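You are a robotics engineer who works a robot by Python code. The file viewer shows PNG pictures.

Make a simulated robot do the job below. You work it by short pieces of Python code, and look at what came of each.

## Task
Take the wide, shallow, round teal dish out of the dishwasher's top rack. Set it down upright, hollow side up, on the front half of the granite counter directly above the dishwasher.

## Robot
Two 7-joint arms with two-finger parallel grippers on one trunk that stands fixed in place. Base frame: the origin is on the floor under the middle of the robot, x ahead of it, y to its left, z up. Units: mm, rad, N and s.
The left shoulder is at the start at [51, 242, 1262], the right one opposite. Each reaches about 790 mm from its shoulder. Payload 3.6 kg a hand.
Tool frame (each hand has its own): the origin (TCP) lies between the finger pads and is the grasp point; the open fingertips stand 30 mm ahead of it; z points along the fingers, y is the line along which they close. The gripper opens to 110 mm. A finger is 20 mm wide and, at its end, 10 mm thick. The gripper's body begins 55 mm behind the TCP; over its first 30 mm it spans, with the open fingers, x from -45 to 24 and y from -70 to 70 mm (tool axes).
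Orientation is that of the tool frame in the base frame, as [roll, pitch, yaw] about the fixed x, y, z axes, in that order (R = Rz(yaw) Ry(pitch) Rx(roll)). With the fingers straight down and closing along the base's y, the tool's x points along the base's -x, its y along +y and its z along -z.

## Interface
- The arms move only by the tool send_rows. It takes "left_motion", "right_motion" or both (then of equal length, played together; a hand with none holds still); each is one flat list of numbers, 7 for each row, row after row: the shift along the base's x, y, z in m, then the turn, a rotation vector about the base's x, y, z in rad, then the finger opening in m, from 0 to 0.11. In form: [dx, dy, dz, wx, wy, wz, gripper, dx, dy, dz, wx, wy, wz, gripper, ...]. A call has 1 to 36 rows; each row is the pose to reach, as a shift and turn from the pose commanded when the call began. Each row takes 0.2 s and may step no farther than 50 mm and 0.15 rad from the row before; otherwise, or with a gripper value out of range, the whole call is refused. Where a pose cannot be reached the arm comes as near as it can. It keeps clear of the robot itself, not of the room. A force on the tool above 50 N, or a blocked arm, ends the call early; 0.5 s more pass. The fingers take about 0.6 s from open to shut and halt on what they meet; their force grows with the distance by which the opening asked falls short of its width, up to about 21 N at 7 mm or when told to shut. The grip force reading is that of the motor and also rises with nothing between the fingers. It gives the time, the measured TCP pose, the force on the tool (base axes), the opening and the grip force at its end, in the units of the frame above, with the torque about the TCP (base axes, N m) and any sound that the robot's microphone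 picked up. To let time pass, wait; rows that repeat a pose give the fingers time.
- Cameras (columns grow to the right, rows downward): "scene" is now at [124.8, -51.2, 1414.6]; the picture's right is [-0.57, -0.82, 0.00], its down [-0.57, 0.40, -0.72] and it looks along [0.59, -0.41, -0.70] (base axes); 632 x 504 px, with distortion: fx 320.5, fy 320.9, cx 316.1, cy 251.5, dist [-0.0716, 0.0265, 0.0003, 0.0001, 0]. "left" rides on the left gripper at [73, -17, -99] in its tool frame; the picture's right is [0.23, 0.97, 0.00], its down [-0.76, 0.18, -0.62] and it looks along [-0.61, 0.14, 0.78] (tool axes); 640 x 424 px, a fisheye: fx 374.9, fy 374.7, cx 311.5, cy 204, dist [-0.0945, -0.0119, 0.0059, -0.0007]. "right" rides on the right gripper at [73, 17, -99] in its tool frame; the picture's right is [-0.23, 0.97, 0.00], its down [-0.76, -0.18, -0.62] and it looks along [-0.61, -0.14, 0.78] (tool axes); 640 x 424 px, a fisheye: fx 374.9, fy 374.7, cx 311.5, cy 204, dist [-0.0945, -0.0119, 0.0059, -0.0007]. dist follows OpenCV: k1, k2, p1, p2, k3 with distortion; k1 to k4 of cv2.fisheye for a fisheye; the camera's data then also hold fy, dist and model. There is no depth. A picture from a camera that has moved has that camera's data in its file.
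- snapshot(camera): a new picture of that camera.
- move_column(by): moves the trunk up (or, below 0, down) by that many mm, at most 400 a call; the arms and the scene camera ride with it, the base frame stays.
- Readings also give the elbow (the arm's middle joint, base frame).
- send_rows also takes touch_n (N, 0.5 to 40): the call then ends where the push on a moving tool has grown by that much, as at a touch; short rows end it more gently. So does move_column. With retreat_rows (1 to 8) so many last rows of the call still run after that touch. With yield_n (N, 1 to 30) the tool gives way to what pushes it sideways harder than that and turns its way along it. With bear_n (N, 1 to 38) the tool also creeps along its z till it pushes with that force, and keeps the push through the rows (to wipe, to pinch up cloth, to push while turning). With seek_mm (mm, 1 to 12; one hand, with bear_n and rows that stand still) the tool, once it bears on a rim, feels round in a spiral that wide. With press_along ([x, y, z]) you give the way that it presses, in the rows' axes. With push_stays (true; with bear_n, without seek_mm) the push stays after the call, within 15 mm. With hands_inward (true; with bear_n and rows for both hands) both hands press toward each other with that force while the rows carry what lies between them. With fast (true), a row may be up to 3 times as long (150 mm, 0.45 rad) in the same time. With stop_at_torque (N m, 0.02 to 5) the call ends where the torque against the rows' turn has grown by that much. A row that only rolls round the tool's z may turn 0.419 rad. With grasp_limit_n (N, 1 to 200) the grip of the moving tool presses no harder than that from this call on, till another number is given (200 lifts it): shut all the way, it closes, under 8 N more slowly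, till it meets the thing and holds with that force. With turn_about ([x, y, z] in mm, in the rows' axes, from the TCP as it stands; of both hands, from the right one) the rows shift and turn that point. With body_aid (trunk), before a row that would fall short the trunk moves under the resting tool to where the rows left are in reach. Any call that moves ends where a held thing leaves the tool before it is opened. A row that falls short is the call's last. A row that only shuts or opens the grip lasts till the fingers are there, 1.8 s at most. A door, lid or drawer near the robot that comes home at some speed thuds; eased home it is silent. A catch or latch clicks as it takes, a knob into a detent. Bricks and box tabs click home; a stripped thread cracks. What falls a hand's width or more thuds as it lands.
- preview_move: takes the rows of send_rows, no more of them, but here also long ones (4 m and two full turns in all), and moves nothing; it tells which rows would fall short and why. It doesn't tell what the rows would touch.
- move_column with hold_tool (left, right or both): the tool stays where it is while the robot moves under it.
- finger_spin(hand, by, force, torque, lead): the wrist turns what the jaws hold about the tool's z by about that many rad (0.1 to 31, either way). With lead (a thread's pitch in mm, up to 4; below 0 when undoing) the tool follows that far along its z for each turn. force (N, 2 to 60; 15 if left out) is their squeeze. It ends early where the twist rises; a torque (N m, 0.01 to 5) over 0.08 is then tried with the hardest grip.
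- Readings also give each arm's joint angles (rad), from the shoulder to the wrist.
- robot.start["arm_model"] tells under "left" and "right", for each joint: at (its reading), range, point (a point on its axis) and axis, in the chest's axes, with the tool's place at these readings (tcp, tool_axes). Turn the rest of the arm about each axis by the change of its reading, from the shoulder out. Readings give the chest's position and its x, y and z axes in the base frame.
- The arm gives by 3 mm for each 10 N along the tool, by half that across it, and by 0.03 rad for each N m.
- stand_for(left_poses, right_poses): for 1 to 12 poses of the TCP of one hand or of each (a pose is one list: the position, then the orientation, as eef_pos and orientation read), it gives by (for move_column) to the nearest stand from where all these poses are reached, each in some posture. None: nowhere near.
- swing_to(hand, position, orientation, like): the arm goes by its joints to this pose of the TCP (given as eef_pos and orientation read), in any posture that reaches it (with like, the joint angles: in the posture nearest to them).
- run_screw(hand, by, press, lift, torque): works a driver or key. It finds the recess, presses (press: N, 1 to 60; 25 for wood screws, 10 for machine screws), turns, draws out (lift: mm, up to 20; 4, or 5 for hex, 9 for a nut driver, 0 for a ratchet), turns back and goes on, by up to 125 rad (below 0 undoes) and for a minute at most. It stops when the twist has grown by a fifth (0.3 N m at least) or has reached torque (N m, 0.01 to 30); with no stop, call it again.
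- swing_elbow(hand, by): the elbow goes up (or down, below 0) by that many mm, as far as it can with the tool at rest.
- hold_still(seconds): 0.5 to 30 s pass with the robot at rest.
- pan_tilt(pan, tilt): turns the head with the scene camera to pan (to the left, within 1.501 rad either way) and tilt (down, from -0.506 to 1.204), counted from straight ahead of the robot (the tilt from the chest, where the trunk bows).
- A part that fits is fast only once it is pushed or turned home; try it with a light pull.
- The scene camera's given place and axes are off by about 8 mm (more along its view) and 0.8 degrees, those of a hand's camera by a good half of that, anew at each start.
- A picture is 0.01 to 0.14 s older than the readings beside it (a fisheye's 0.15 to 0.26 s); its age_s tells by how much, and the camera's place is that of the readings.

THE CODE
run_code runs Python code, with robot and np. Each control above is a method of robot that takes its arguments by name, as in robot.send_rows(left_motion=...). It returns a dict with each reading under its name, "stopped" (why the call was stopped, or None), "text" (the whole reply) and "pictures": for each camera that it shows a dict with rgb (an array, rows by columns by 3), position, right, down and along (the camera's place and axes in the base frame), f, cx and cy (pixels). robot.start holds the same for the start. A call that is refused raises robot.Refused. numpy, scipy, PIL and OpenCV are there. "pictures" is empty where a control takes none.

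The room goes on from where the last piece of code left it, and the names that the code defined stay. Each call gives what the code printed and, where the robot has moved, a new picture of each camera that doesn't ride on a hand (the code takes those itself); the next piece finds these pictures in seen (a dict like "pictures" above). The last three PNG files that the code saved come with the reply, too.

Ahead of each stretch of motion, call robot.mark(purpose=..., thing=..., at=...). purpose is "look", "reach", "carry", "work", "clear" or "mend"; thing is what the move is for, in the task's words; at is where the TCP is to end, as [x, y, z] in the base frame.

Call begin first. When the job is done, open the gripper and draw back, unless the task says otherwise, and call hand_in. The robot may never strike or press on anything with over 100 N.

Request:
begin()

```text
The code runs in /workdir/runs/start0.
t: 0.0
left_eef_pos: [411.7, -17.6, 1252.9]
left_orientation: [-3.142, -0.001, -3.14]
left_wrist_force: [-0.7, -0.7, -0.4]
left_ft_torque: [0.04, -0.03, -0.05]
left_width: 110.2
left_gripper_force: 0.1
left_joint angles: [2.222, 0.138, -1.691, 1.497, -1.635, 1.925, -2.436]
left_elbow: [319.3, 259.2, 1426.2]
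right_eef_pos: [266.4, -413.7, 1255.4]
right_orientation: [3.141, 0.0, 3.139]
right_wrist_force: [0.2, 0.2, -0.2]
right_ft_torque: [-0.02, 0.0, 0.01]
right_width: 110.3
right_gripper_force: 0.0
right_joint angles: [0.511, 2.442, -0.288, 2.173, 2.861, -1.628, 0.679]
right_elbow: [-18.3, -448.3, 1486.3]
trunk travel left (down, up): [-376.0, 387.0]
chest position: [31.7, 0.4, 1262.6]
chest axes: [[0.9961, -0.0004, -0.088], [0.0004, 1.0, 0.0002], [0.088, -0.0002, 0.9961]]
head pan, tilt: [-0.606, 0.771]
at 0 s; pictures: scene
```

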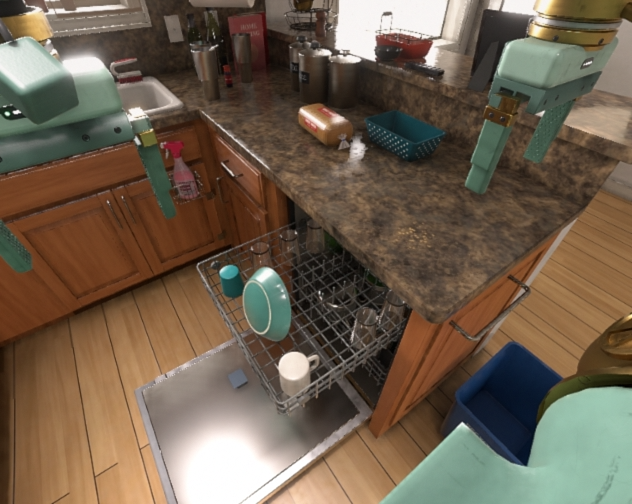

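```python
from PIL import Image
import cv2
print(robot.start.keys())
print(robot.start['arm_model'])
P={}
for c in ['scene','left','right']:
    r=robot.snapshot(camera=c)
    p=r['pictures'][c]
    P[c]=p
    print(c,{k:v for k,v in p.items() if k!='rgb'})
    im=Image.fromarray(p['rgb']); im=im.resize((im.width*2,im.height*2),Image.LANCZOS); im.save(c+'0.png')
```

```text
dict_keys(['stopped', 'text', 't', 'left_eef_pos', 'left_orientation', 'left_wrist_force', 'left_ft_torque', 'left_width', 'left_gripper_force', 'left_joint angles', 'left_elbow', 'right_eef_pos', 'right_orientation', 'right_wrist_force', 'right_ft_torque', 'right_width', 'right_gripper_force', 'right_joint angles', 'right_elbow', 'trunk travel left (down, up)', 'chest position', 'chest axes', 'head pan, tilt', 'pictures', 'arm_model'])
{'left': {'at': [2.22233, 0.13753, -1.69105, 1.49767, -1.6352, 1.92527, -2.43613], 'range': [[-1.15192, 2.96706], [-0.40143, 2.56563], [-2.56563, 2.56563], [0.03491, 2.51327], [-2.86234, 2.86234], [-2.86234, 2.86234], [-3.00197, 3.00197]], 'point': [[19.5, 173.9, 0.2], [19.5, 241.9, 0.2], [93.2, 254.8, 56.4], [270.5, 256.1, 187.3], [314.9, 172.7, 207.7], [361.5, -17.4, 213.8], [366.4, -17.5, 159.1]], 'axis': [[0.0, -1.0, 0.0002], [-0.6067, 0.0002, 0.7949], [-0.7875, -0.1371, -0.6009], [0.5892, 0.1186, -0.7992], [-0.2379, 0.9708, -0.0314], [0.5154, 0.6592, 0.5475], [-0.088, 0.0002, 0.9961]], 'slides': [False, False, False, False, False, False, False], 'tcp': [378.3, -17.5, 24.6], 'tool_axes': [[-0.9961, 0.0001, -0.088], [0.0002, 1.0, -0.0002], [0.088, -0.0002, -0.9961]]}, 'right': {'at': [0.51191, 2.44154, -0.28798, 2.17276, 2.8599, -1.62822, 0.67963], 'range': [[-1.15192, 2.96706], [-0.40143, 2.56563], [-2.56563, 2.56563], [0.03491, 2.51327], [-2.86234, 2.86234], [-2.86234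, 2.86234], [-3.00197, 3.00197]], 'point': [[19.5, -173.5, 0.3], [19.5, -241.5, 0.3], [-15.6, -301.8, 62.7], [-70.4, -448.8, 217.4], [25.7, -450.7, 227.3], [216.6, -414.3, 203.5], [221.5, -414.4, 148.7]], 'axis': [[0.0, -1.0, 0.0002], [-0.8717, -0.0001, -0.4901], [-0.3749, -0.6441, 0.6668], [-0.0552, 0.7335, 0.6775], [0.975, 0.1858, -0.1216], [0.5854, -0.6746, -0.4497], [0.0883, -0.0007, -0.9961]], 'slides': [False, False, False, False, False, False, False], 'tcp': [233.4, -414.5, 14.2], 'tool_axes': [[-0.9961, 0.0012, -0.0883], [0.0013, 1.0, -0.0006], [0.0883, -0.0007, -0.9961]]}}
scene {'position': array([ 124.8,  -51.2, 1414.6]), 'right': array([-5.692e-01, -8.222e-01,  1.000e-04]), 'down': array([-0.5736,  0.3971, -0.7165]), 'along': array([ 0.5891, -0.4079, -0.6976]), 'f': 320.5, 'cx': 316.1, 'cy': 251.5, 'fy': 320.9, 'dist': array([-0.0716,  0.0265,  0.0003,  0.0001,  0.    ]), 'model': 'radial', 'age_s': 0.016}
left {'position': array([ 337.8,  -34.3, 1352.9]), 'right': array([-2.265e-01,  9.740e-01,  3.000e-04]), 'down': array([0.7623, 0.1772, 0.6225]), 'along': array([ 0.6062,  0.1412, -0.7826]), 'f': 374.9, 'cx': 311.5, 'cy': 204.0, 'fy': 374.7, 'dist': array([-0.0945, -0.0119,  0.0059, -0.0007]), 'model': 'fisheye', 'age_s': 0.242}
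right {'position': array([ 192.5, -397.2, 1354.6]), 'right': array([ 0.2278,  0.9737, -0.0012]), 'down': array([ 0.7621, -0.1775,  0.6227]), 'along': array([ 0.6062, -0.1428, -0.7825]), 'f': 374.9, 'cx': 311.5, 'cy': 204.0, 'fy': 374.7, 'dist': array([-0.0945, -0.0119,  0.0059, -0.0007]), 'model': 'fisheye', 'age_s': 0.161}
at 0 s; pictures: scene0.png, left0.png, right0.png
```

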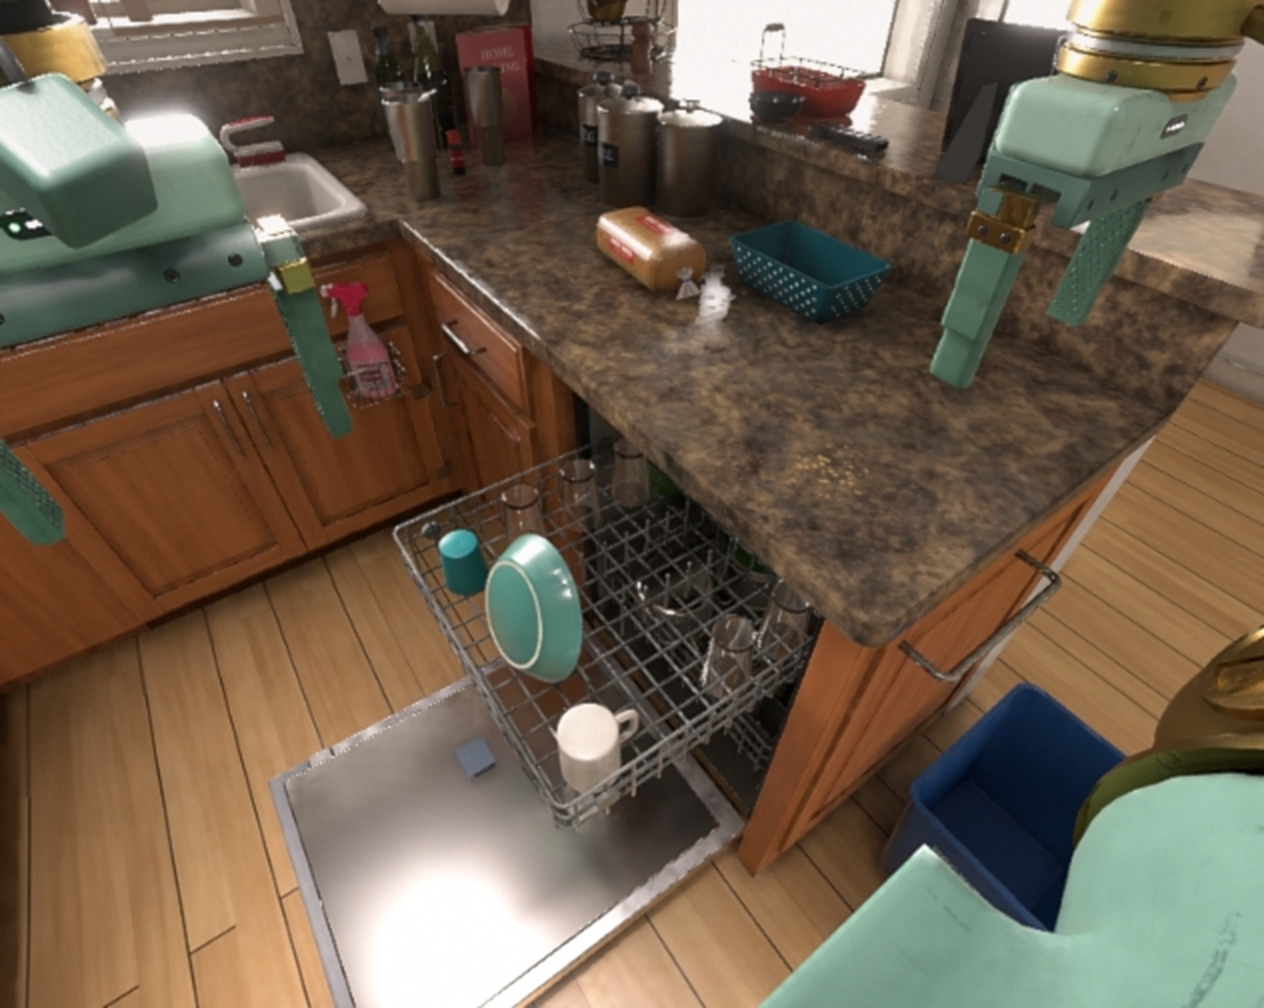

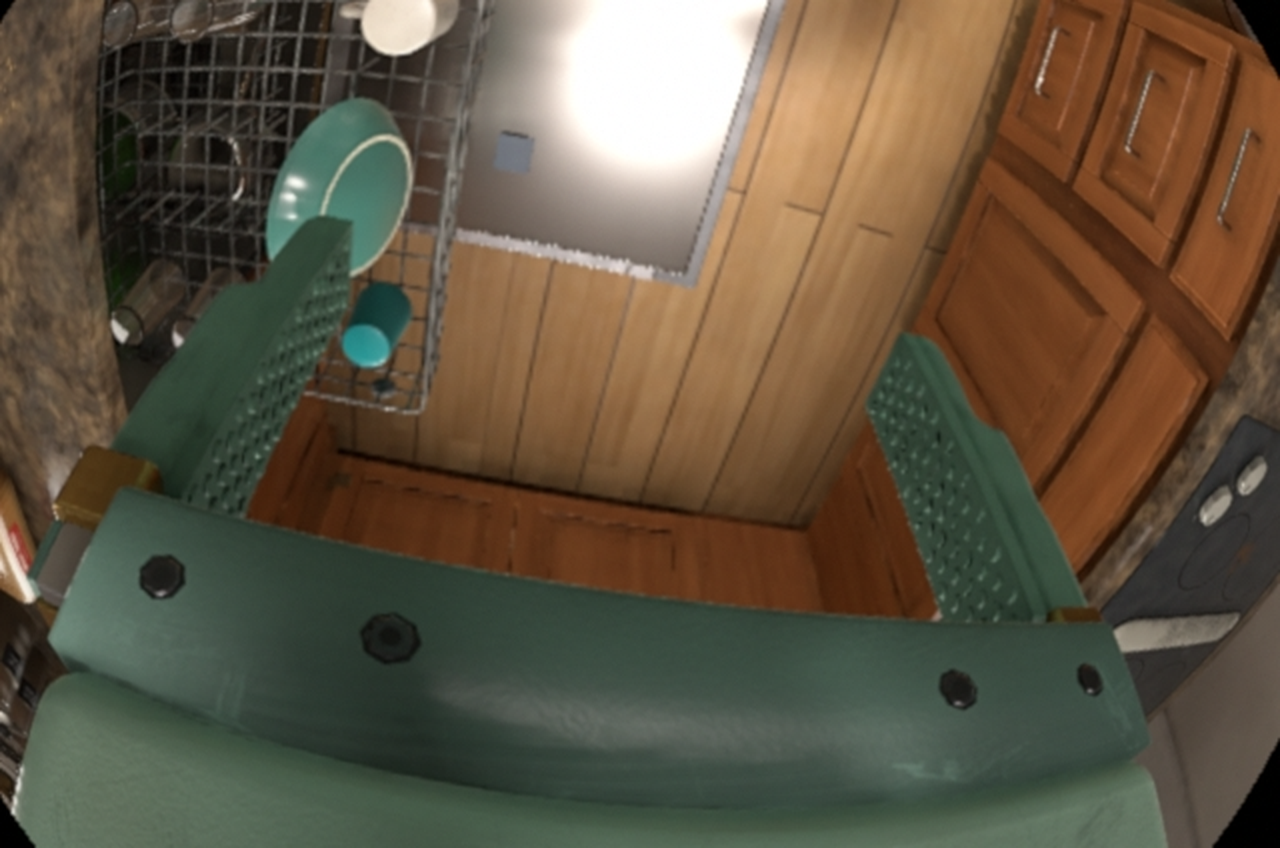

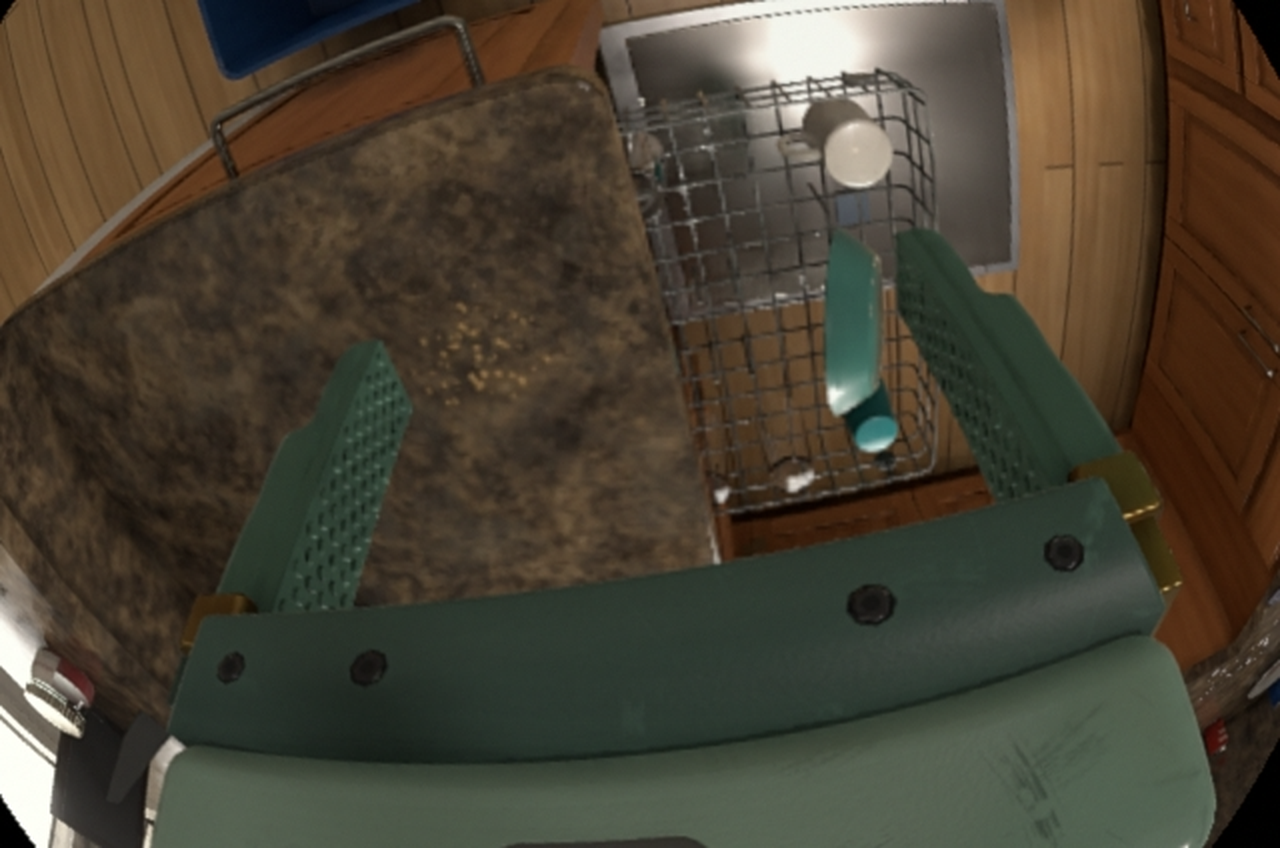

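```python
def Rcam(p): return np.array([p['right'],p['down'],p['along']])
def proj(p,X):
    X=np.atleast_2d(np.array(X,float))
    c=(X-p['position'])@Rcam(p).T
    d=p['dist']
    if p['model']=='fisheye':
        r=np.hypot(c[:,0],c[:,1]); th=np.arctan2(r,c[:,2])
        td=th*(1+d[0]*th**2+d[1]*th**4+d[2]*th**6+d[3]*th**8)
        x=c[:,0]/np.maximum(r,1e-9)*td; y=c[:,1]/np.maximum(r,1e-9)*td
    else:
        a=c[:,0]/c[:,2]; b=c[:,1]/c[:,2]; r2=a*a+b*b
        k=1+d[0]*r2+d[1]*r2**2+d[4]*r2**3
        x=a*k+2*d[2]*a*b+d[3]*(r2+2*a*a); y=b*k+d[2]*(r2+2*b*b)+2*d[3]*a*b
    return np.stack([p['f']*x+p['cx'],p['fy']*y+p['cy']],1)
def ray(p,uv):
    K=np.array([[p['f'],0,p['cx']],[0,p['fy'],p['cy']],[0,0,1.]])
    u=np.array(uv,float).reshape(1,1,2)
    if p['model']=='fisheye':
        n=cv2.fisheye.undistortPoints(u,K,np.array(p['dist'])).ravel()
    else:
        n=cv2.undistortPointsIter(u,K,np.array(p['dist']),None,None,(3,100,1e-9)).ravel()
    v=np.array([n[0],n[1],1])@Rcam(p)
    return v/np.linalg.norm(v)
def atz(p,uv,z):
    v=ray(p,uv); return p['position']+v*(z-p['position'][2])/v[2]
def tri(*obs):
    A=np.zeros((3,3));b=np.zeros(3)
    for p,uv in obs:
        v=ray(p,uv);M=np.eye(3)-np.outer(v,v);A+=M;b+=M@p['position']
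    X=np.linalg.solve(A,b)
    return X,[np.round(proj(p,X)[0]-uv,1) for p,uv in obs]
def crop(p,box,s,name,pts=None,grid=10):
    x0,y0,x1,y1=box
    a=cv2.resize(p['rgb'][y0:y1,x0:x1],None,fx=s,fy=s,interpolation=cv2.INTER_CUBIC).copy()
    if grid:
        for x in range((x0//grid+1)*grid,x1,grid):
            X=int((x-x0+.5)*s); cv2.line(a,(X,0),(X,8),(255,255,0),1); cv2.putText(a,str(x),(X-12,20),0,.35,(255,255,0),1)
        for y in range((y0//grid+1)*grid,y1,grid):
            Y=int((y-y0+.5)*s); cv2.line(a,(0,Y),(8,Y),(255,255,0),1); cv2.putText(a,str(y),(10,Y+4),0,.35,(255,255,0),1)
    if pts is not None:
        for q,col in pts:
            for u,v in q:
                cv2.circle(a,(int((u-x0+.5)*s),int((v-y0+.5)*s)),1,col,-1)
    Image.fromarray(a).save(name)
crop(P['scene'],(215,245,325,355),9,'a.png')
crop(P['left'],(115,35,225,150),9,'b.png')
crop(P['right'],(370,100,480,220),9,'c.png')
```

```text
at 0 s; pictures: a.png, b.png, c.png
```

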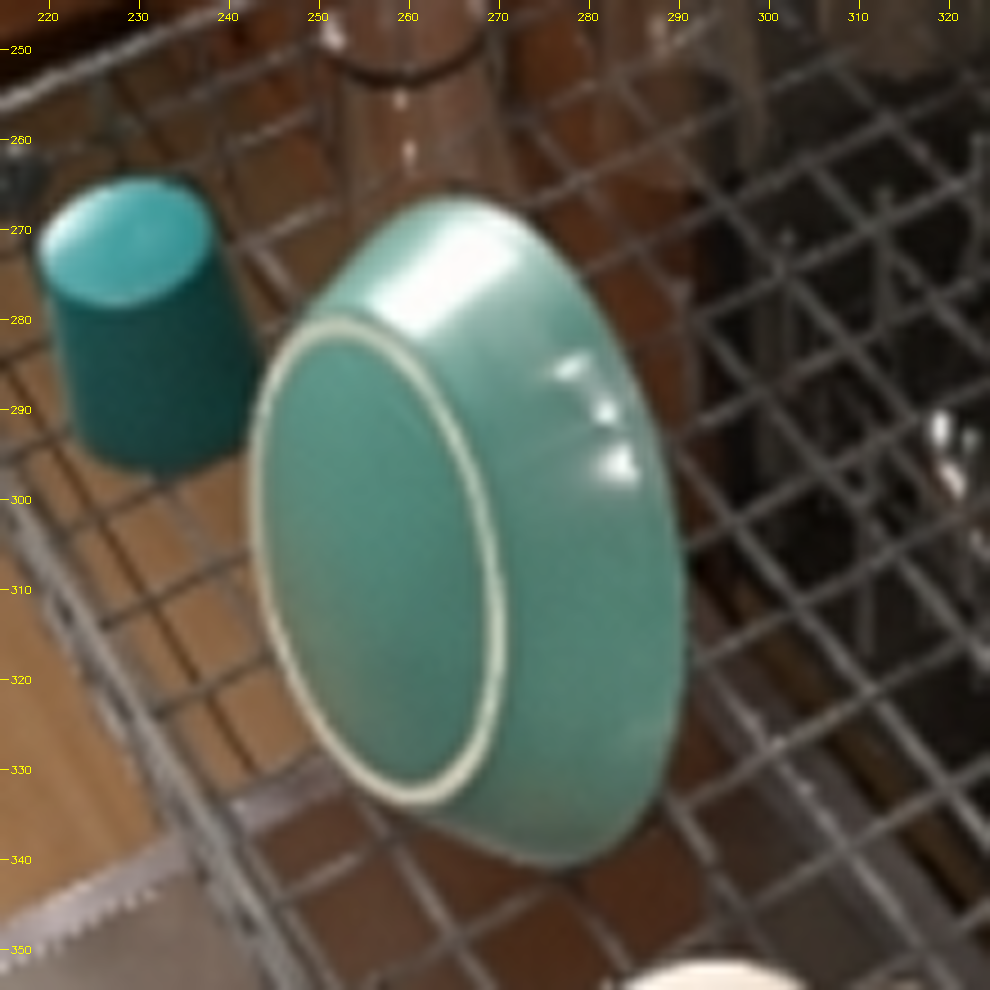

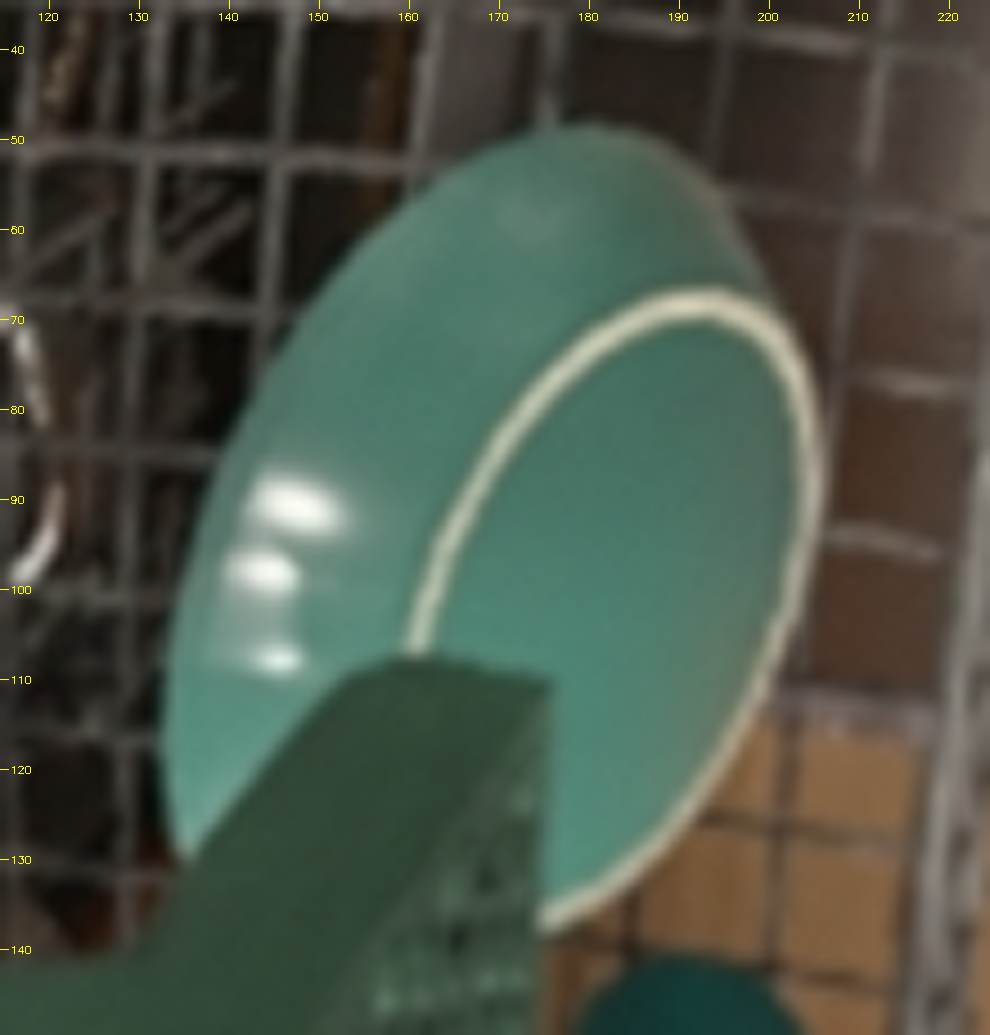

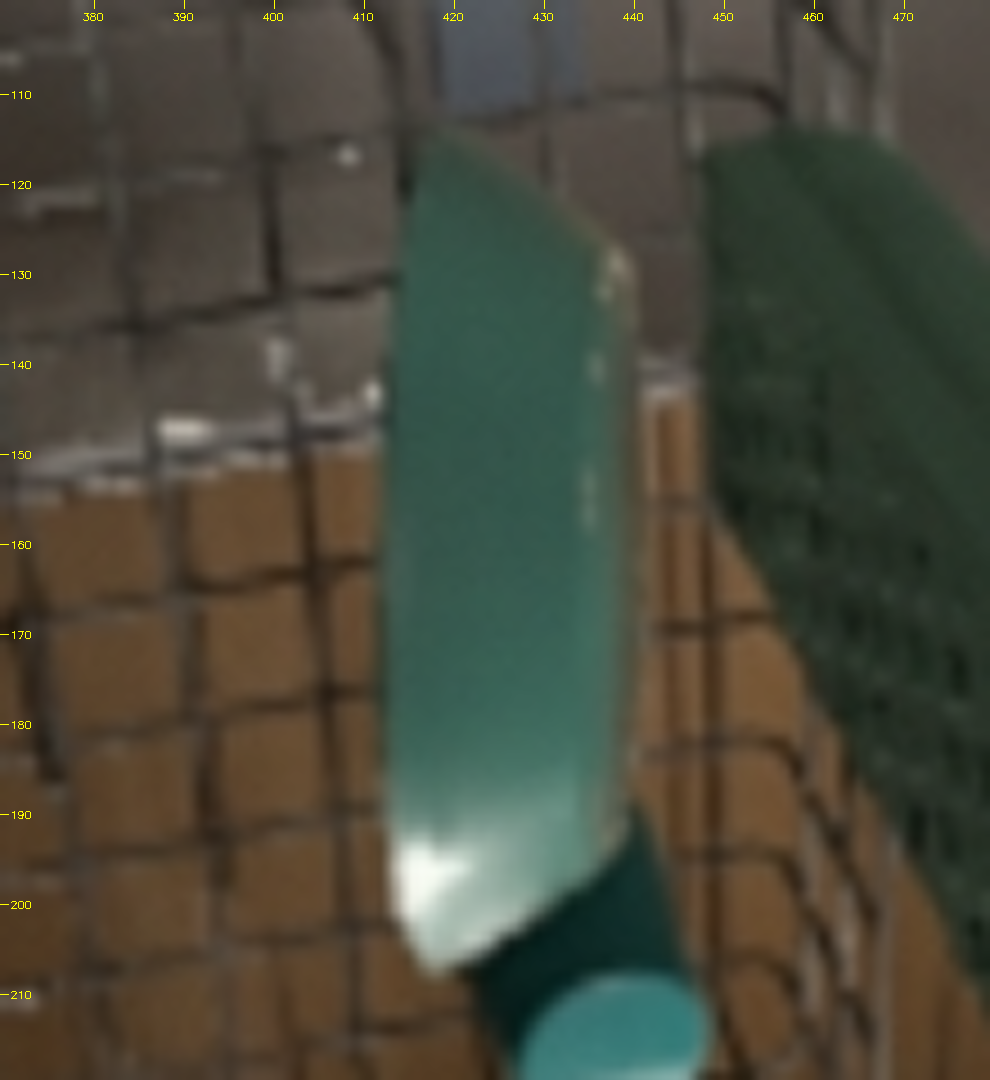

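```python
from scipy.optimize import least_squares
from scipy.spatial.transform import Rotation as Rot
def unc(pts,x0,y0,s=9): return np.array(pts,float)/s-.5+[x0,y0]
obs={'scene':{'foot':unc([(335,325),(290,350),(262,420),(255,500),(268,600),(300,700),(350,770),(410,797),(460,778),(490,710),(498,630),(485,520),(450,420),(400,352)],215,245),
 'rim':unc([(455,195),(520,215),(580,280),(635,380),(670,480),(686,580),(685,680),(665,780),(625,845),(560,868)],215,245)},
 'left':{'foot':unc([(418,640),(445,545),(500,445),(580,355),(650,312),(705,302),(770,325),(805,400),(812,480),(795,600),(750,720),(690,820),(620,885),(555,915)],115,35),
 'rim':unc([(183,850),(162,740),(175,620),(215,470),(280,340),(360,240),(450,170),(540,130),(600,124),(660,145)],115,35)},
 'right':{'foot':unc([(615,250),(636,310),(640,500),(637,700),(625,820),(597,365),(590,500)],370,100),
 'rim':unc([(445,130),(412,180),(392,300),(382,500),(383,700),(392,870),(412,950),(435,973)],370,100)}}
def basis(n):
    a=np.cross(n,[0,0,1.]); 
    if np.linalg.norm(a)<1e-3: a=np.cross(n,[0,1.,0])
    a/=np.linalg.norm(a); b=np.cross(a,n); return a,b
def circ(C,n,r,N=720):
    a,b=basis(n); t=np.linspace(0,2*np.pi,N)[:,None]; return C+r*(a*np.cos(t)+b*np.sin(t))
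def nvec(az,el): return np.array([np.cos(el)*np.sin(az),np.cos(el)*np.cos(az),np.sin(el)])
def dcurve(q,pts):
    A=q[:-1];B=q[1:];AB=B-A
    out=[]
    for u in pts:
        t=np.clip(((u-A)*AB).sum(1)/np.maximum((AB*AB).sum(1),1e-12),0,1)
        D=u-(A+t[:,None]*AB); d=np.hypot(*D.T); i=d.argmin()
        out.append(d[i]*np.sign(AB[i,0]*D[i,1]-AB[i,1]*D[i,0]))
    return np.array(out)
def adj(p,e):
    q=dict(p); R=Rot.from_rotvec(e[3:]).as_matrix()
    q['position']=p['position']+e[:3]
    for k in ['right','down','along']: q[k]=R@p[k]
    return q
sig={'scene':np.array([5,5,5,.008,.008,.008]),'left':np.array([3,3,3,.005,.005,.005]),'right':np.array([3,3,3,.005,.005,.005])}
def res(x):
    C=x[:3];n=nvec(x[3],x[4]);r,R,h=x[5:8];out=[]
    for i,c in enumerate(['scene','left','right']):
        e=x[8+6*i:14+6*i];p=adj(P[c],e*sig[c])
        out+=list(dcurve(proj(p,circ(C,n,r)),obs[c]['foot'])/.4)
        out+=list(dcurve(proj(p,circ(C-h*n,n,R)),obs[c]['rim'])/.4)
        out+=list(e)
    return np.array(out)
X,_=tri((P['scene'],(256,307)),(P['left'],(183,103)),(P['right'],(437,162)));print(X,_)
s=least_squares(res,np.r_[X,0,.3,65,90,40,np.zeros(18)],x_scale=np.r_[1,1,1,.01,.01,1,1,1,np.ones(18)*.3])
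np.set_printoptions(precision=3,suppress=True)
print(s.x,s.cost); print(nvec(*s.x[3:5]))
crop(P['scene'],(370,200,490,335),8,'a.png')
crop(P['right'],(190,20,360,220),5,'b.png')
```

```text
[ 661.63100192 -221.29076959  679.20268887] [array([ 1.2, -1.6]), array([ 2.4, -0.4]), array([-0. , -0.4])]
[ 649.293 -218.566  699.557   -0.004    0.375   72.689  104.914   43.163
    0.73    -0.537   -0.869   -1.19    -0.283    0.201   -0.192    0.53
   -0.194   -0.112    0.504   -0.276   -0.246   -0.208    0.715    1.24
   -0.352    0.123] 16.456928644235074
[-0.004  0.93   0.366]
at 0 s; pictures: a.png, b.png
```

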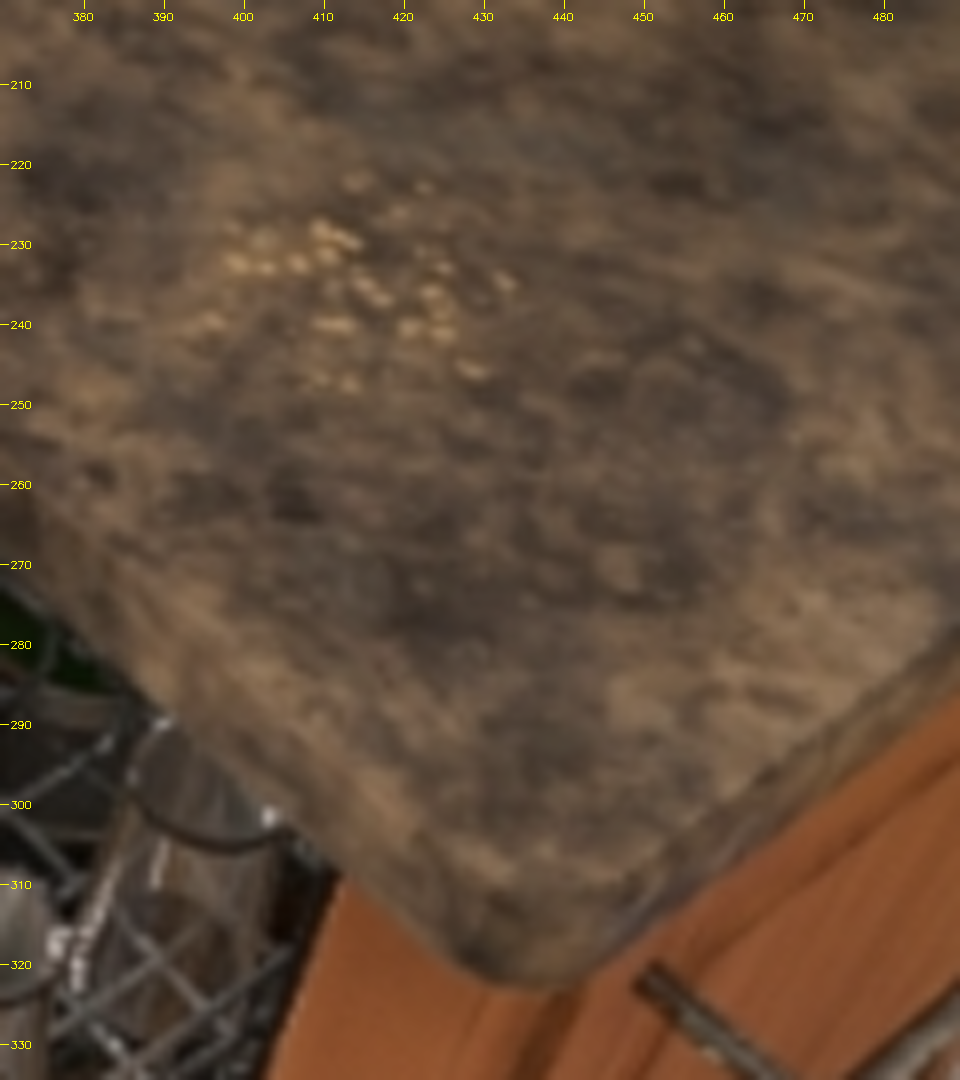

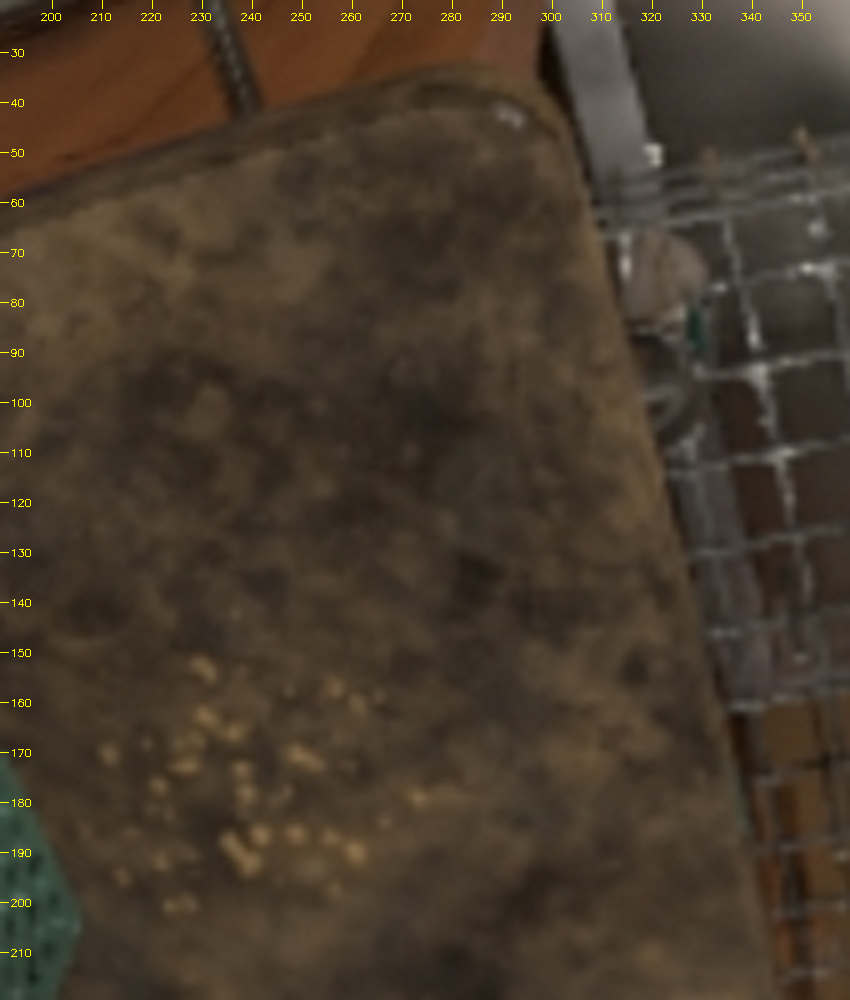

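```python
S=lambda x,y: unc([(x,y)],370,200,8)[0]
Rr=lambda x,y: unc([(x,y)],190,20,5)[0]
pairs=[(S(472,370),Rr(203,668)),(S(504,281),Rr(110,755)),(S(237,264),Rr(355,850)),(S(299,263),Rr(296,833)),(S(211,321),Rr(418,797)),(S(96,474),Rr(635,667)),(S(335,325),Rr(303,757)),(S(425,187),Rr(122,877)),(S(357,180),Rr(180,905)),(S(620,570),Rr(208,410))]
for a,b in pairs: print(tri((P['scene'],a),(P['right'],b)))
others=[{'scene':unc([(127,242)],215,245)[0],'left':(182.7,172.5),'right':(437.7,216)},
        {'scene':(294,365.2),'right':(429,76.2),'left':(199.5,9.5)},
        {'scene':(237.8,378.5),'left':(256.8,75.7)}]
for o in others: print(tri(*[(P[c],o[c]) for c in o]))
def res2(x):
    out=list(res(x[:26]))
    Q={c:adj(P[c],x[8+6*i:14+6*i]*sig[c]) for i,c in enumerate(['scene','left','right'])}
    for a,b in pairs:
        X=atz(Q['right'],b,x[26]); out+=list((proj(Q['scene'],X)[0]-a)/.5)
    for o in others:
        X,_=tri(*[(Q[c],o[c]) for c in o])
        for c in o: out+=list((proj(Q[c],X)[0]-o[c])/.6)
    return np.array(out)
s2=least_squares(res2,np.r_[s.x,915],x_scale=np.r_[1,1,1,.01,.01,1,1,1,np.ones(18)*.3,1])
print(s2.x,s2.cost)
Q={c:adj(P[c],s2.x[8+6*i:14+6*i]*sig[c]) for i,c in enumerate(['scene','left','right'])}
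for o in others: print(tri(*[(Q[c],o[c]) for c in o]))
def ortho(p,z,xr,yr,name,sc=1.,marks=[]):
    xs=np.arange(xr[1],xr[0],-1/sc);ys=np.arange(yr[1],yr[0],-1/sc)
    XX,YY=np.meshgrid(xs,ys,indexing='ij')
    uv=proj(p,np.stack([XX.ravel(),YY.ravel(),np.full(XX.size,z)],1)).astype(np.float32).reshape(*XX.shape,2)
    a=cv2.remap(p['rgb'],uv[...,0],uv[...,1],cv2.INTER_CUBIC).copy()
    for x in range(xr[0],xr[1],100):
        for y in range(yr[0],yr[1],100):
            cv2.circle(a,(int((yr[1]-y)*sc),int((xr[1]-x)*sc)),2,(255,255,0),-1)
        cv2.putText(a,str(x),(2,int((xr[1]-x)*sc)),0,.45,(255,255,0),1)
    for y in range(yr[0],yr[1],100): cv2.putText(a,str(y),(int((yr[1]-y)*sc)-20,14),0,.45,(255,255,0),1)
    for x,y,r in marks: cv2.circle(a,(int((yr[1]-y)*sc),int((xr[1]-x)*sc)),int(r*sc),(255,0,0),1)
    Image.fromarray(a).save(name)
ortho(Q['scene'],s2.x[26],(200,1400),(-1300,-200),'a.png',.9)
crop(P['scene'],(185,190,445,450),4,'b.png',grid=20)
```

```text
(array([ 417.241, -566.641,  915.332]), [array([-0.5, -0.6]), array([-0.4, -1.2])])
(array([ 436.808, -602.936,  917.07 ]), [array([-0.5, -0.6]), array([-0.3, -1.1])])
(array([ 488.199, -543.835,  915.316]), [array([-0.2, -0.4]), array([-0.2, -0.6])])
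(array([ 477.322, -558.572,  916.413]), [array([-0.3, -0.4]), array([-0.2, -0.7])])
(array([ 475.646, -520.844,  913.482]), [array([-0.2, -0.4]), array([-0.2, -0.6])])
(array([ 449.235, -450.931,  911.736]), [array([-0.2, -0.2]), array([-0.1, -0.3])])
(array([ 453.19 , -548.578,  914.848]), [array([-0.4, -0.5]), array([-0.3, -0.9])])
(array([ 478.851, -615.511,  918.33 ]), [array([-0.3, -0.4]), array([-0.2, -0.7])])
(array([ 494.451, -602.474,  916.528]), [array([-0.2, -0.4]), array([-0.2, -0.6])])
(array([ 342.919, -540.036,  914.383]), [array([-0.9, -0.9]), array([-0.7, -1.7])])
(array([ 848.104, -217.352,  658.338]), [array([ 1.6, -0.8]), array([ 2.6, -1. ]), array([0.2, 1.3])])
(array([ 462.59 , -219.193,  660.357]), [array([ 0.4, -1.5]), array([-0.3, -0.4]), array([ 1.6, -0.5])])
(array([ 770.333, -116.135,  146.222]), [array([ 1.4, -1.4]), array([ 2.2, -0.1])])
[ 652.171 -217.228  695.153   -0.004    0.378   73.026  105.349   43.337
    1.012   -0.835   -1.481   -0.453   -0.449   -0.072    0.282    0.564
   -0.462    0.139    0.748    0.55    -0.889   -0.063    1.35     1.2
   -0.425   -0.178  918.143] 22.625139025521324
(array([ 839.334, -215.692,  669.981]), [array([0.2, 0.1]), array([ 0.2, -0.2]), array([0. , 0.4])])
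(array([ 459.578, -217.341,  673.536]), [array([-0.8,  0.2]), array([-0.2, -0. ]), array([-0.7, -0.3])])
(array([ 749.354, -115.521,  197.356]), [array([ 0.1, -0.1]), array([ 0.1, -0. ])])
at 0 s; pictures: a.png, b.png
```

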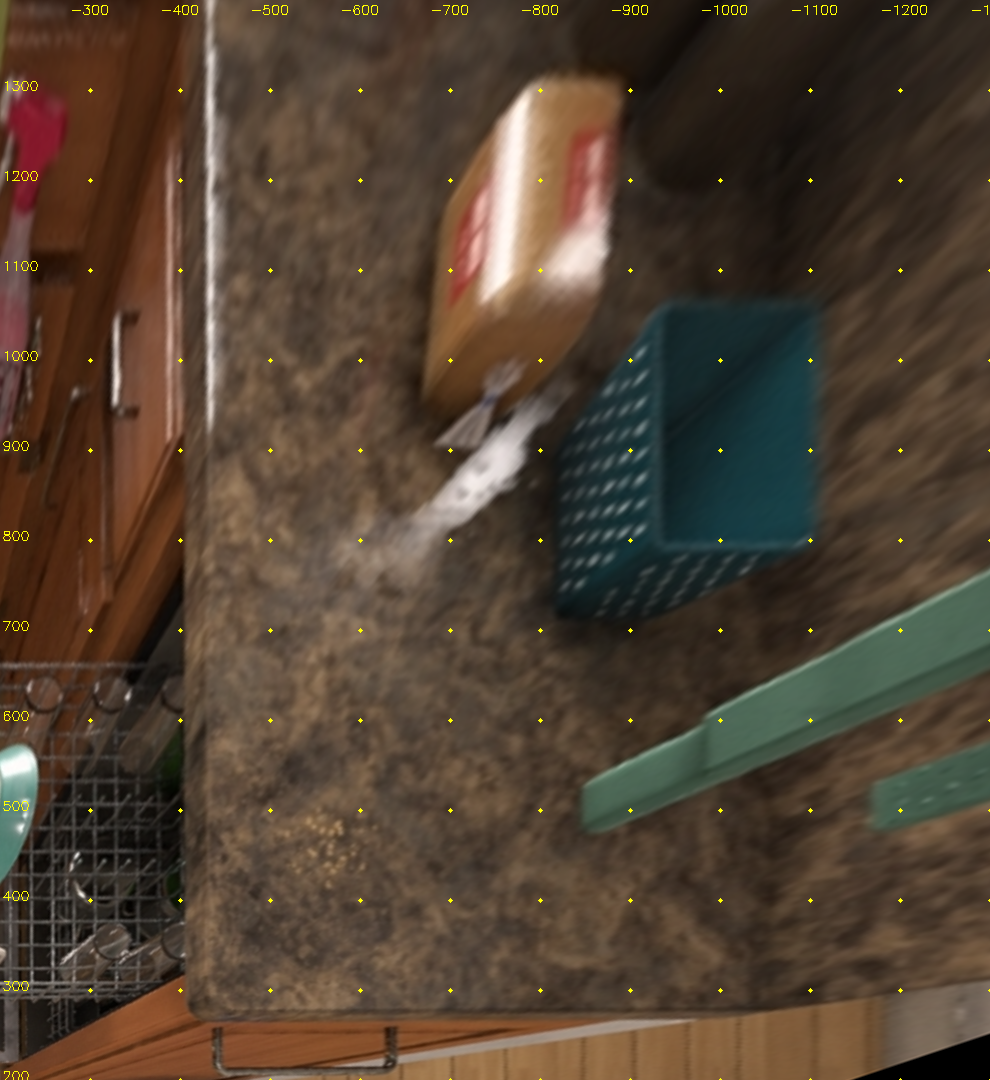

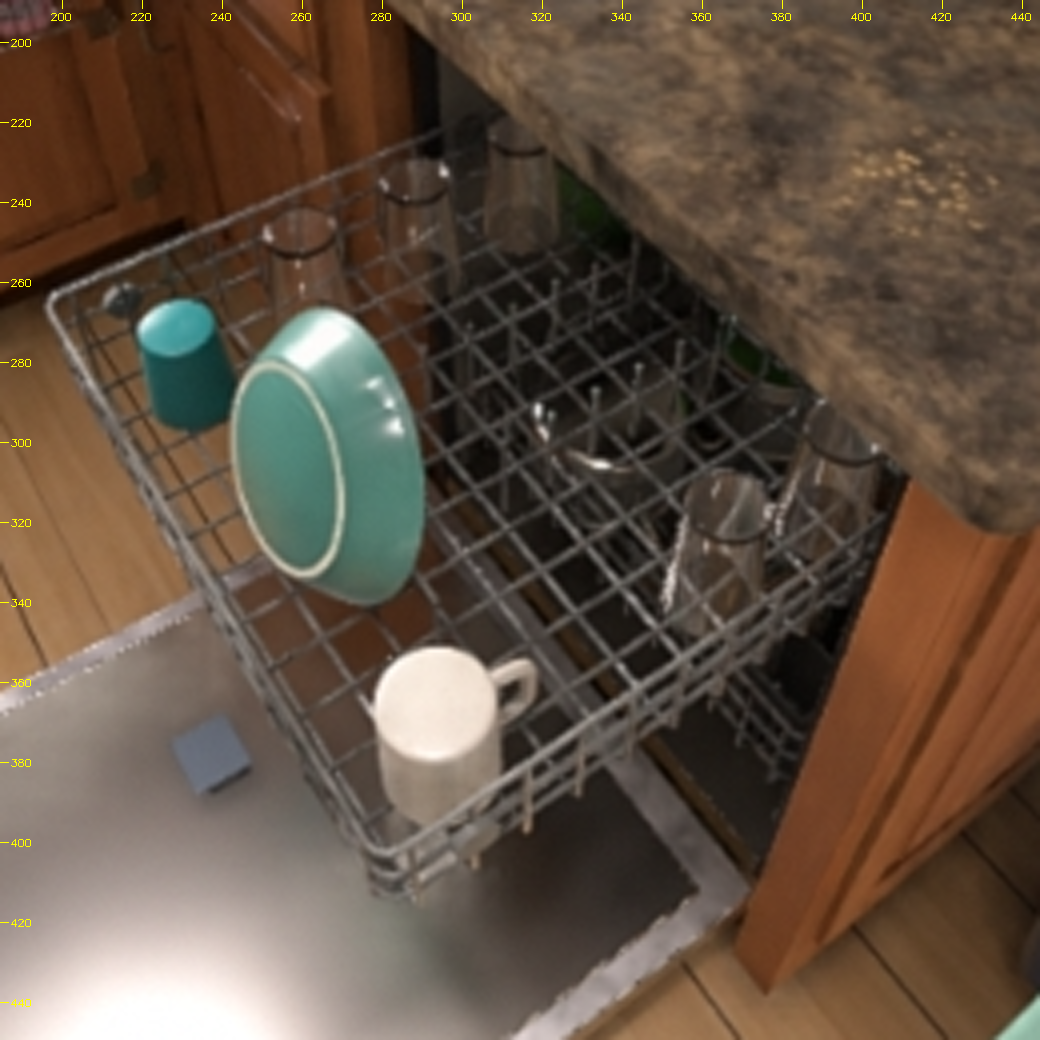

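```python
for uv in [Rr(600,220),Rr(645,400),Rr(700,600),Rr(745,800),Rr(775,980)]:
    print('edge',atz(Q['right'],uv,905),atz(P['right'],uv,905))
B=lambda x,y: unc([(x,y)],185,190,4)[0]
for uv in [B(553,478),B(594,456),B(636,434),B(677,408),B(474,392),B(514,370),B(555,347)]:
    print('tine foot',atz(Q['scene'],uv,580))
for uv in [B(552,412),B(596,390),B(639,365),B(681,342),B(469,325),B(513,305),B(555,283)]:
    print('tine top',atz(Q['scene'],uv,650))
print('corner',tri((Q['scene'],B(50,300)),(Q['left'],(211,205.5)),(Q['right'],(467,235))))
def Rtool(al):
    a=np.radians(al); return np.array([[-1,0,0],[0,np.sin(a),np.cos(a)],[0,np.cos(a),-np.sin(a)]]).T
def pose(p,al): return list(map(float,p))+list(map(float,Rot.from_matrix(Rtool(al)).as_euler('xyz')))
key=[pose([652,-275,860],72),pose([652,-275,775],64),pose([652,-190,780],44),pose([652,-190,900],50),pose([652,-230,1030],100),pose([650,-480,1000],126),pose([650,-480,950],126)]
r=robot.stand_for(right_poses=key);print(r)
r=robot.stand_for(right_poses=key[:3]);print(r)
r=robot.stand_for(right_poses=key[4:]);print(r)
```

```text
edge [ 322.871 -428.829  905.   ] [ 323.4   -430.935  905.   ]
edge [ 374.982 -429.135  905.   ] [ 374.992 -431.184  905.   ]
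edge [ 437.452 -427.698  905.   ] [ 436.799 -429.696  905.   ]
edge [ 506.57  -428.441  905.   ] [ 505.152 -430.361  905.   ]
edge [ 577.417 -432.043  905.   ] [ 575.187 -433.854  905.   ]
tine foot [ 609.165 -414.03   580.   ]
tine foot [ 607.916 -453.325  580.   ]
tine foot [ 606.131 -494.481  580.   ]
tine foot [ 607.975 -538.935  580.   ]
tine foot [ 717.61  -410.641  580.   ]
tine foot [ 718.515 -451.635  580.   ]
tine foot [ 719.873 -495.323  580.   ]
tine top [ 618.215 -418.23   650.   ]
tine top [ 616.478 -458.313  650.   ]
tine top [ 617.51  -500.958  650.   ]
tine top [ 617.364 -543.214  650.   ]
tine top [ 728.255 -415.106  650.   ]
tine top [ 726.424 -456.545  650.   ]
tine top [ 727.348 -499.258  650.   ]
corner (array([ 899.065, -138.716,  697.081]), [array([-0.6, -0.3]), array([-0.6,  0.1]), array([-0.2, -0.7])])
{'stopped': None, 'text': 'by: -300.0', 'by': -300.0, 'pictures': {}}
{'stopped': None, 'text': 'by: -300.0', 'by': -300.0, 'pictures': {}}
{'stopped': None, 'text': 'by: -300.0', 'by': -300.0, 'pictures': {}}
at 0 s; pictures: scene
```

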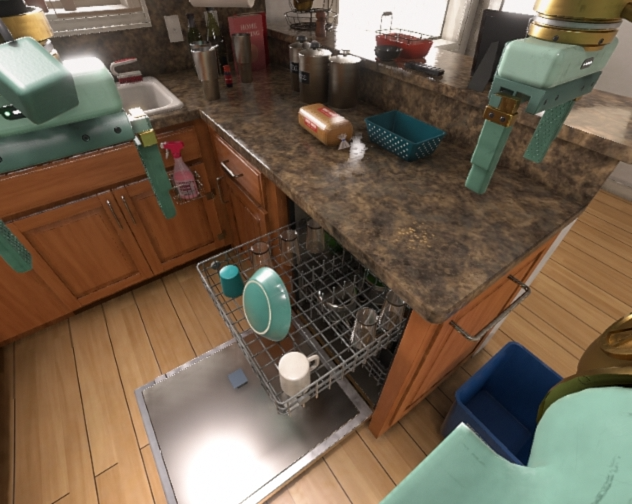

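```python
state=robot.start
def cur(st=None):
    st=st or state
    return np.array(st['right_eef_pos'],float),Rot.from_euler('xyz',st['right_orientation']).as_matrix()
cmd=cur()
def mkrows(poses,base=None):
    p0,R0=base or cmd
    out=[]
    for p,R,g in poses:
        out+=list((np.array(p)-p0)/1000)+list(Rot.from_matrix(R@R0.T).as_rotvec())+[g/1000]
    return [float(v) for v in out]
for tgt in [([520,-260,1230],80),([560,-260,1230],80),([600,-260,1200],80),([652,-275,775],64),([652,-190,780],44),([650,-480,950],126),([620,-480,950],126)]:
    r=robot.preview_move(right_motion=mkrows([(tgt[0],Rtool(tgt[1]),60)]))
    print(tgt,r['text'])
print(r.keys())
for x in [500,550,600,650,700,750,800]:
    print(x,[robot.stand_for(right_poses=[pose([x,-200,z],45)])['by'] for z in (780,900,1000)])
```

```text
([520, -260, 1230], 80) every row is in reach
([560, -260, 1230], 80) every row is in reach
([600, -260, 1200], 80) right hand would fall short: row 1 (row 1: joint 1, 2 at its end (1 is at the shoulder); short by 13.0 mm and 0.0 rad; another posture of the arm reaches the last pose; with body_aid the robot looks for a place from which the rows are in reach)
([652, -275, 775], 64) right hand would fall short: row 1 (row 1: joint 1, 5 at its end (1 is at the shoulder); short by 219.0 mm and 0.157 rad; the last pose is in reach with the trunk moved by -200.0 mm; with body_aid the robot looks for a place from which the rows are in reach)
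([652, -190, 780], 44) right hand would fall short: row 1 (row 1: joint 1, 5 at its end (1 is at the shoulder); short by 254.0 mm and 0.314 rad; the last pose is in reach with the trunk moved by -200.0 mm; with body_aid the robot looks for a place from which the rows are in reach)
([650, -480, 950], 126) right hand would fall short: row 1 (row 1: joint 1, 2 at its end (1 is at the shoulder); short by 106.0 mm and 0.122 rad; the last pose is in reach with the trunk moved by -200.0 mm; with body_aid the robot looks for a place from which the rows are in reach)
([620, -480, 950], 126) right hand would fall short: row 1 (row 1: joint 1, 2 at its end (1 is at the shoulder); short by 81.0 mm and 0.122 rad; another posture of the arm reaches the last pose; with body_aid the robot looks for a place from which the rows are in reach)
dict_keys(['stopped', 'text', 'right hand would fall short', 'pictures'])
500 [-200.0, -100.0, 0.0]
550 [-200.0, -200.0, -100.0]
600 [-300.0, -300.0, -300.0]
650 [-300.0, -300.0, -300.0]
700 [-300.0, -300.0, -300.0]
750 [None, None, None]
800 [None, None, None]
at 0 s; pictures: scene
```

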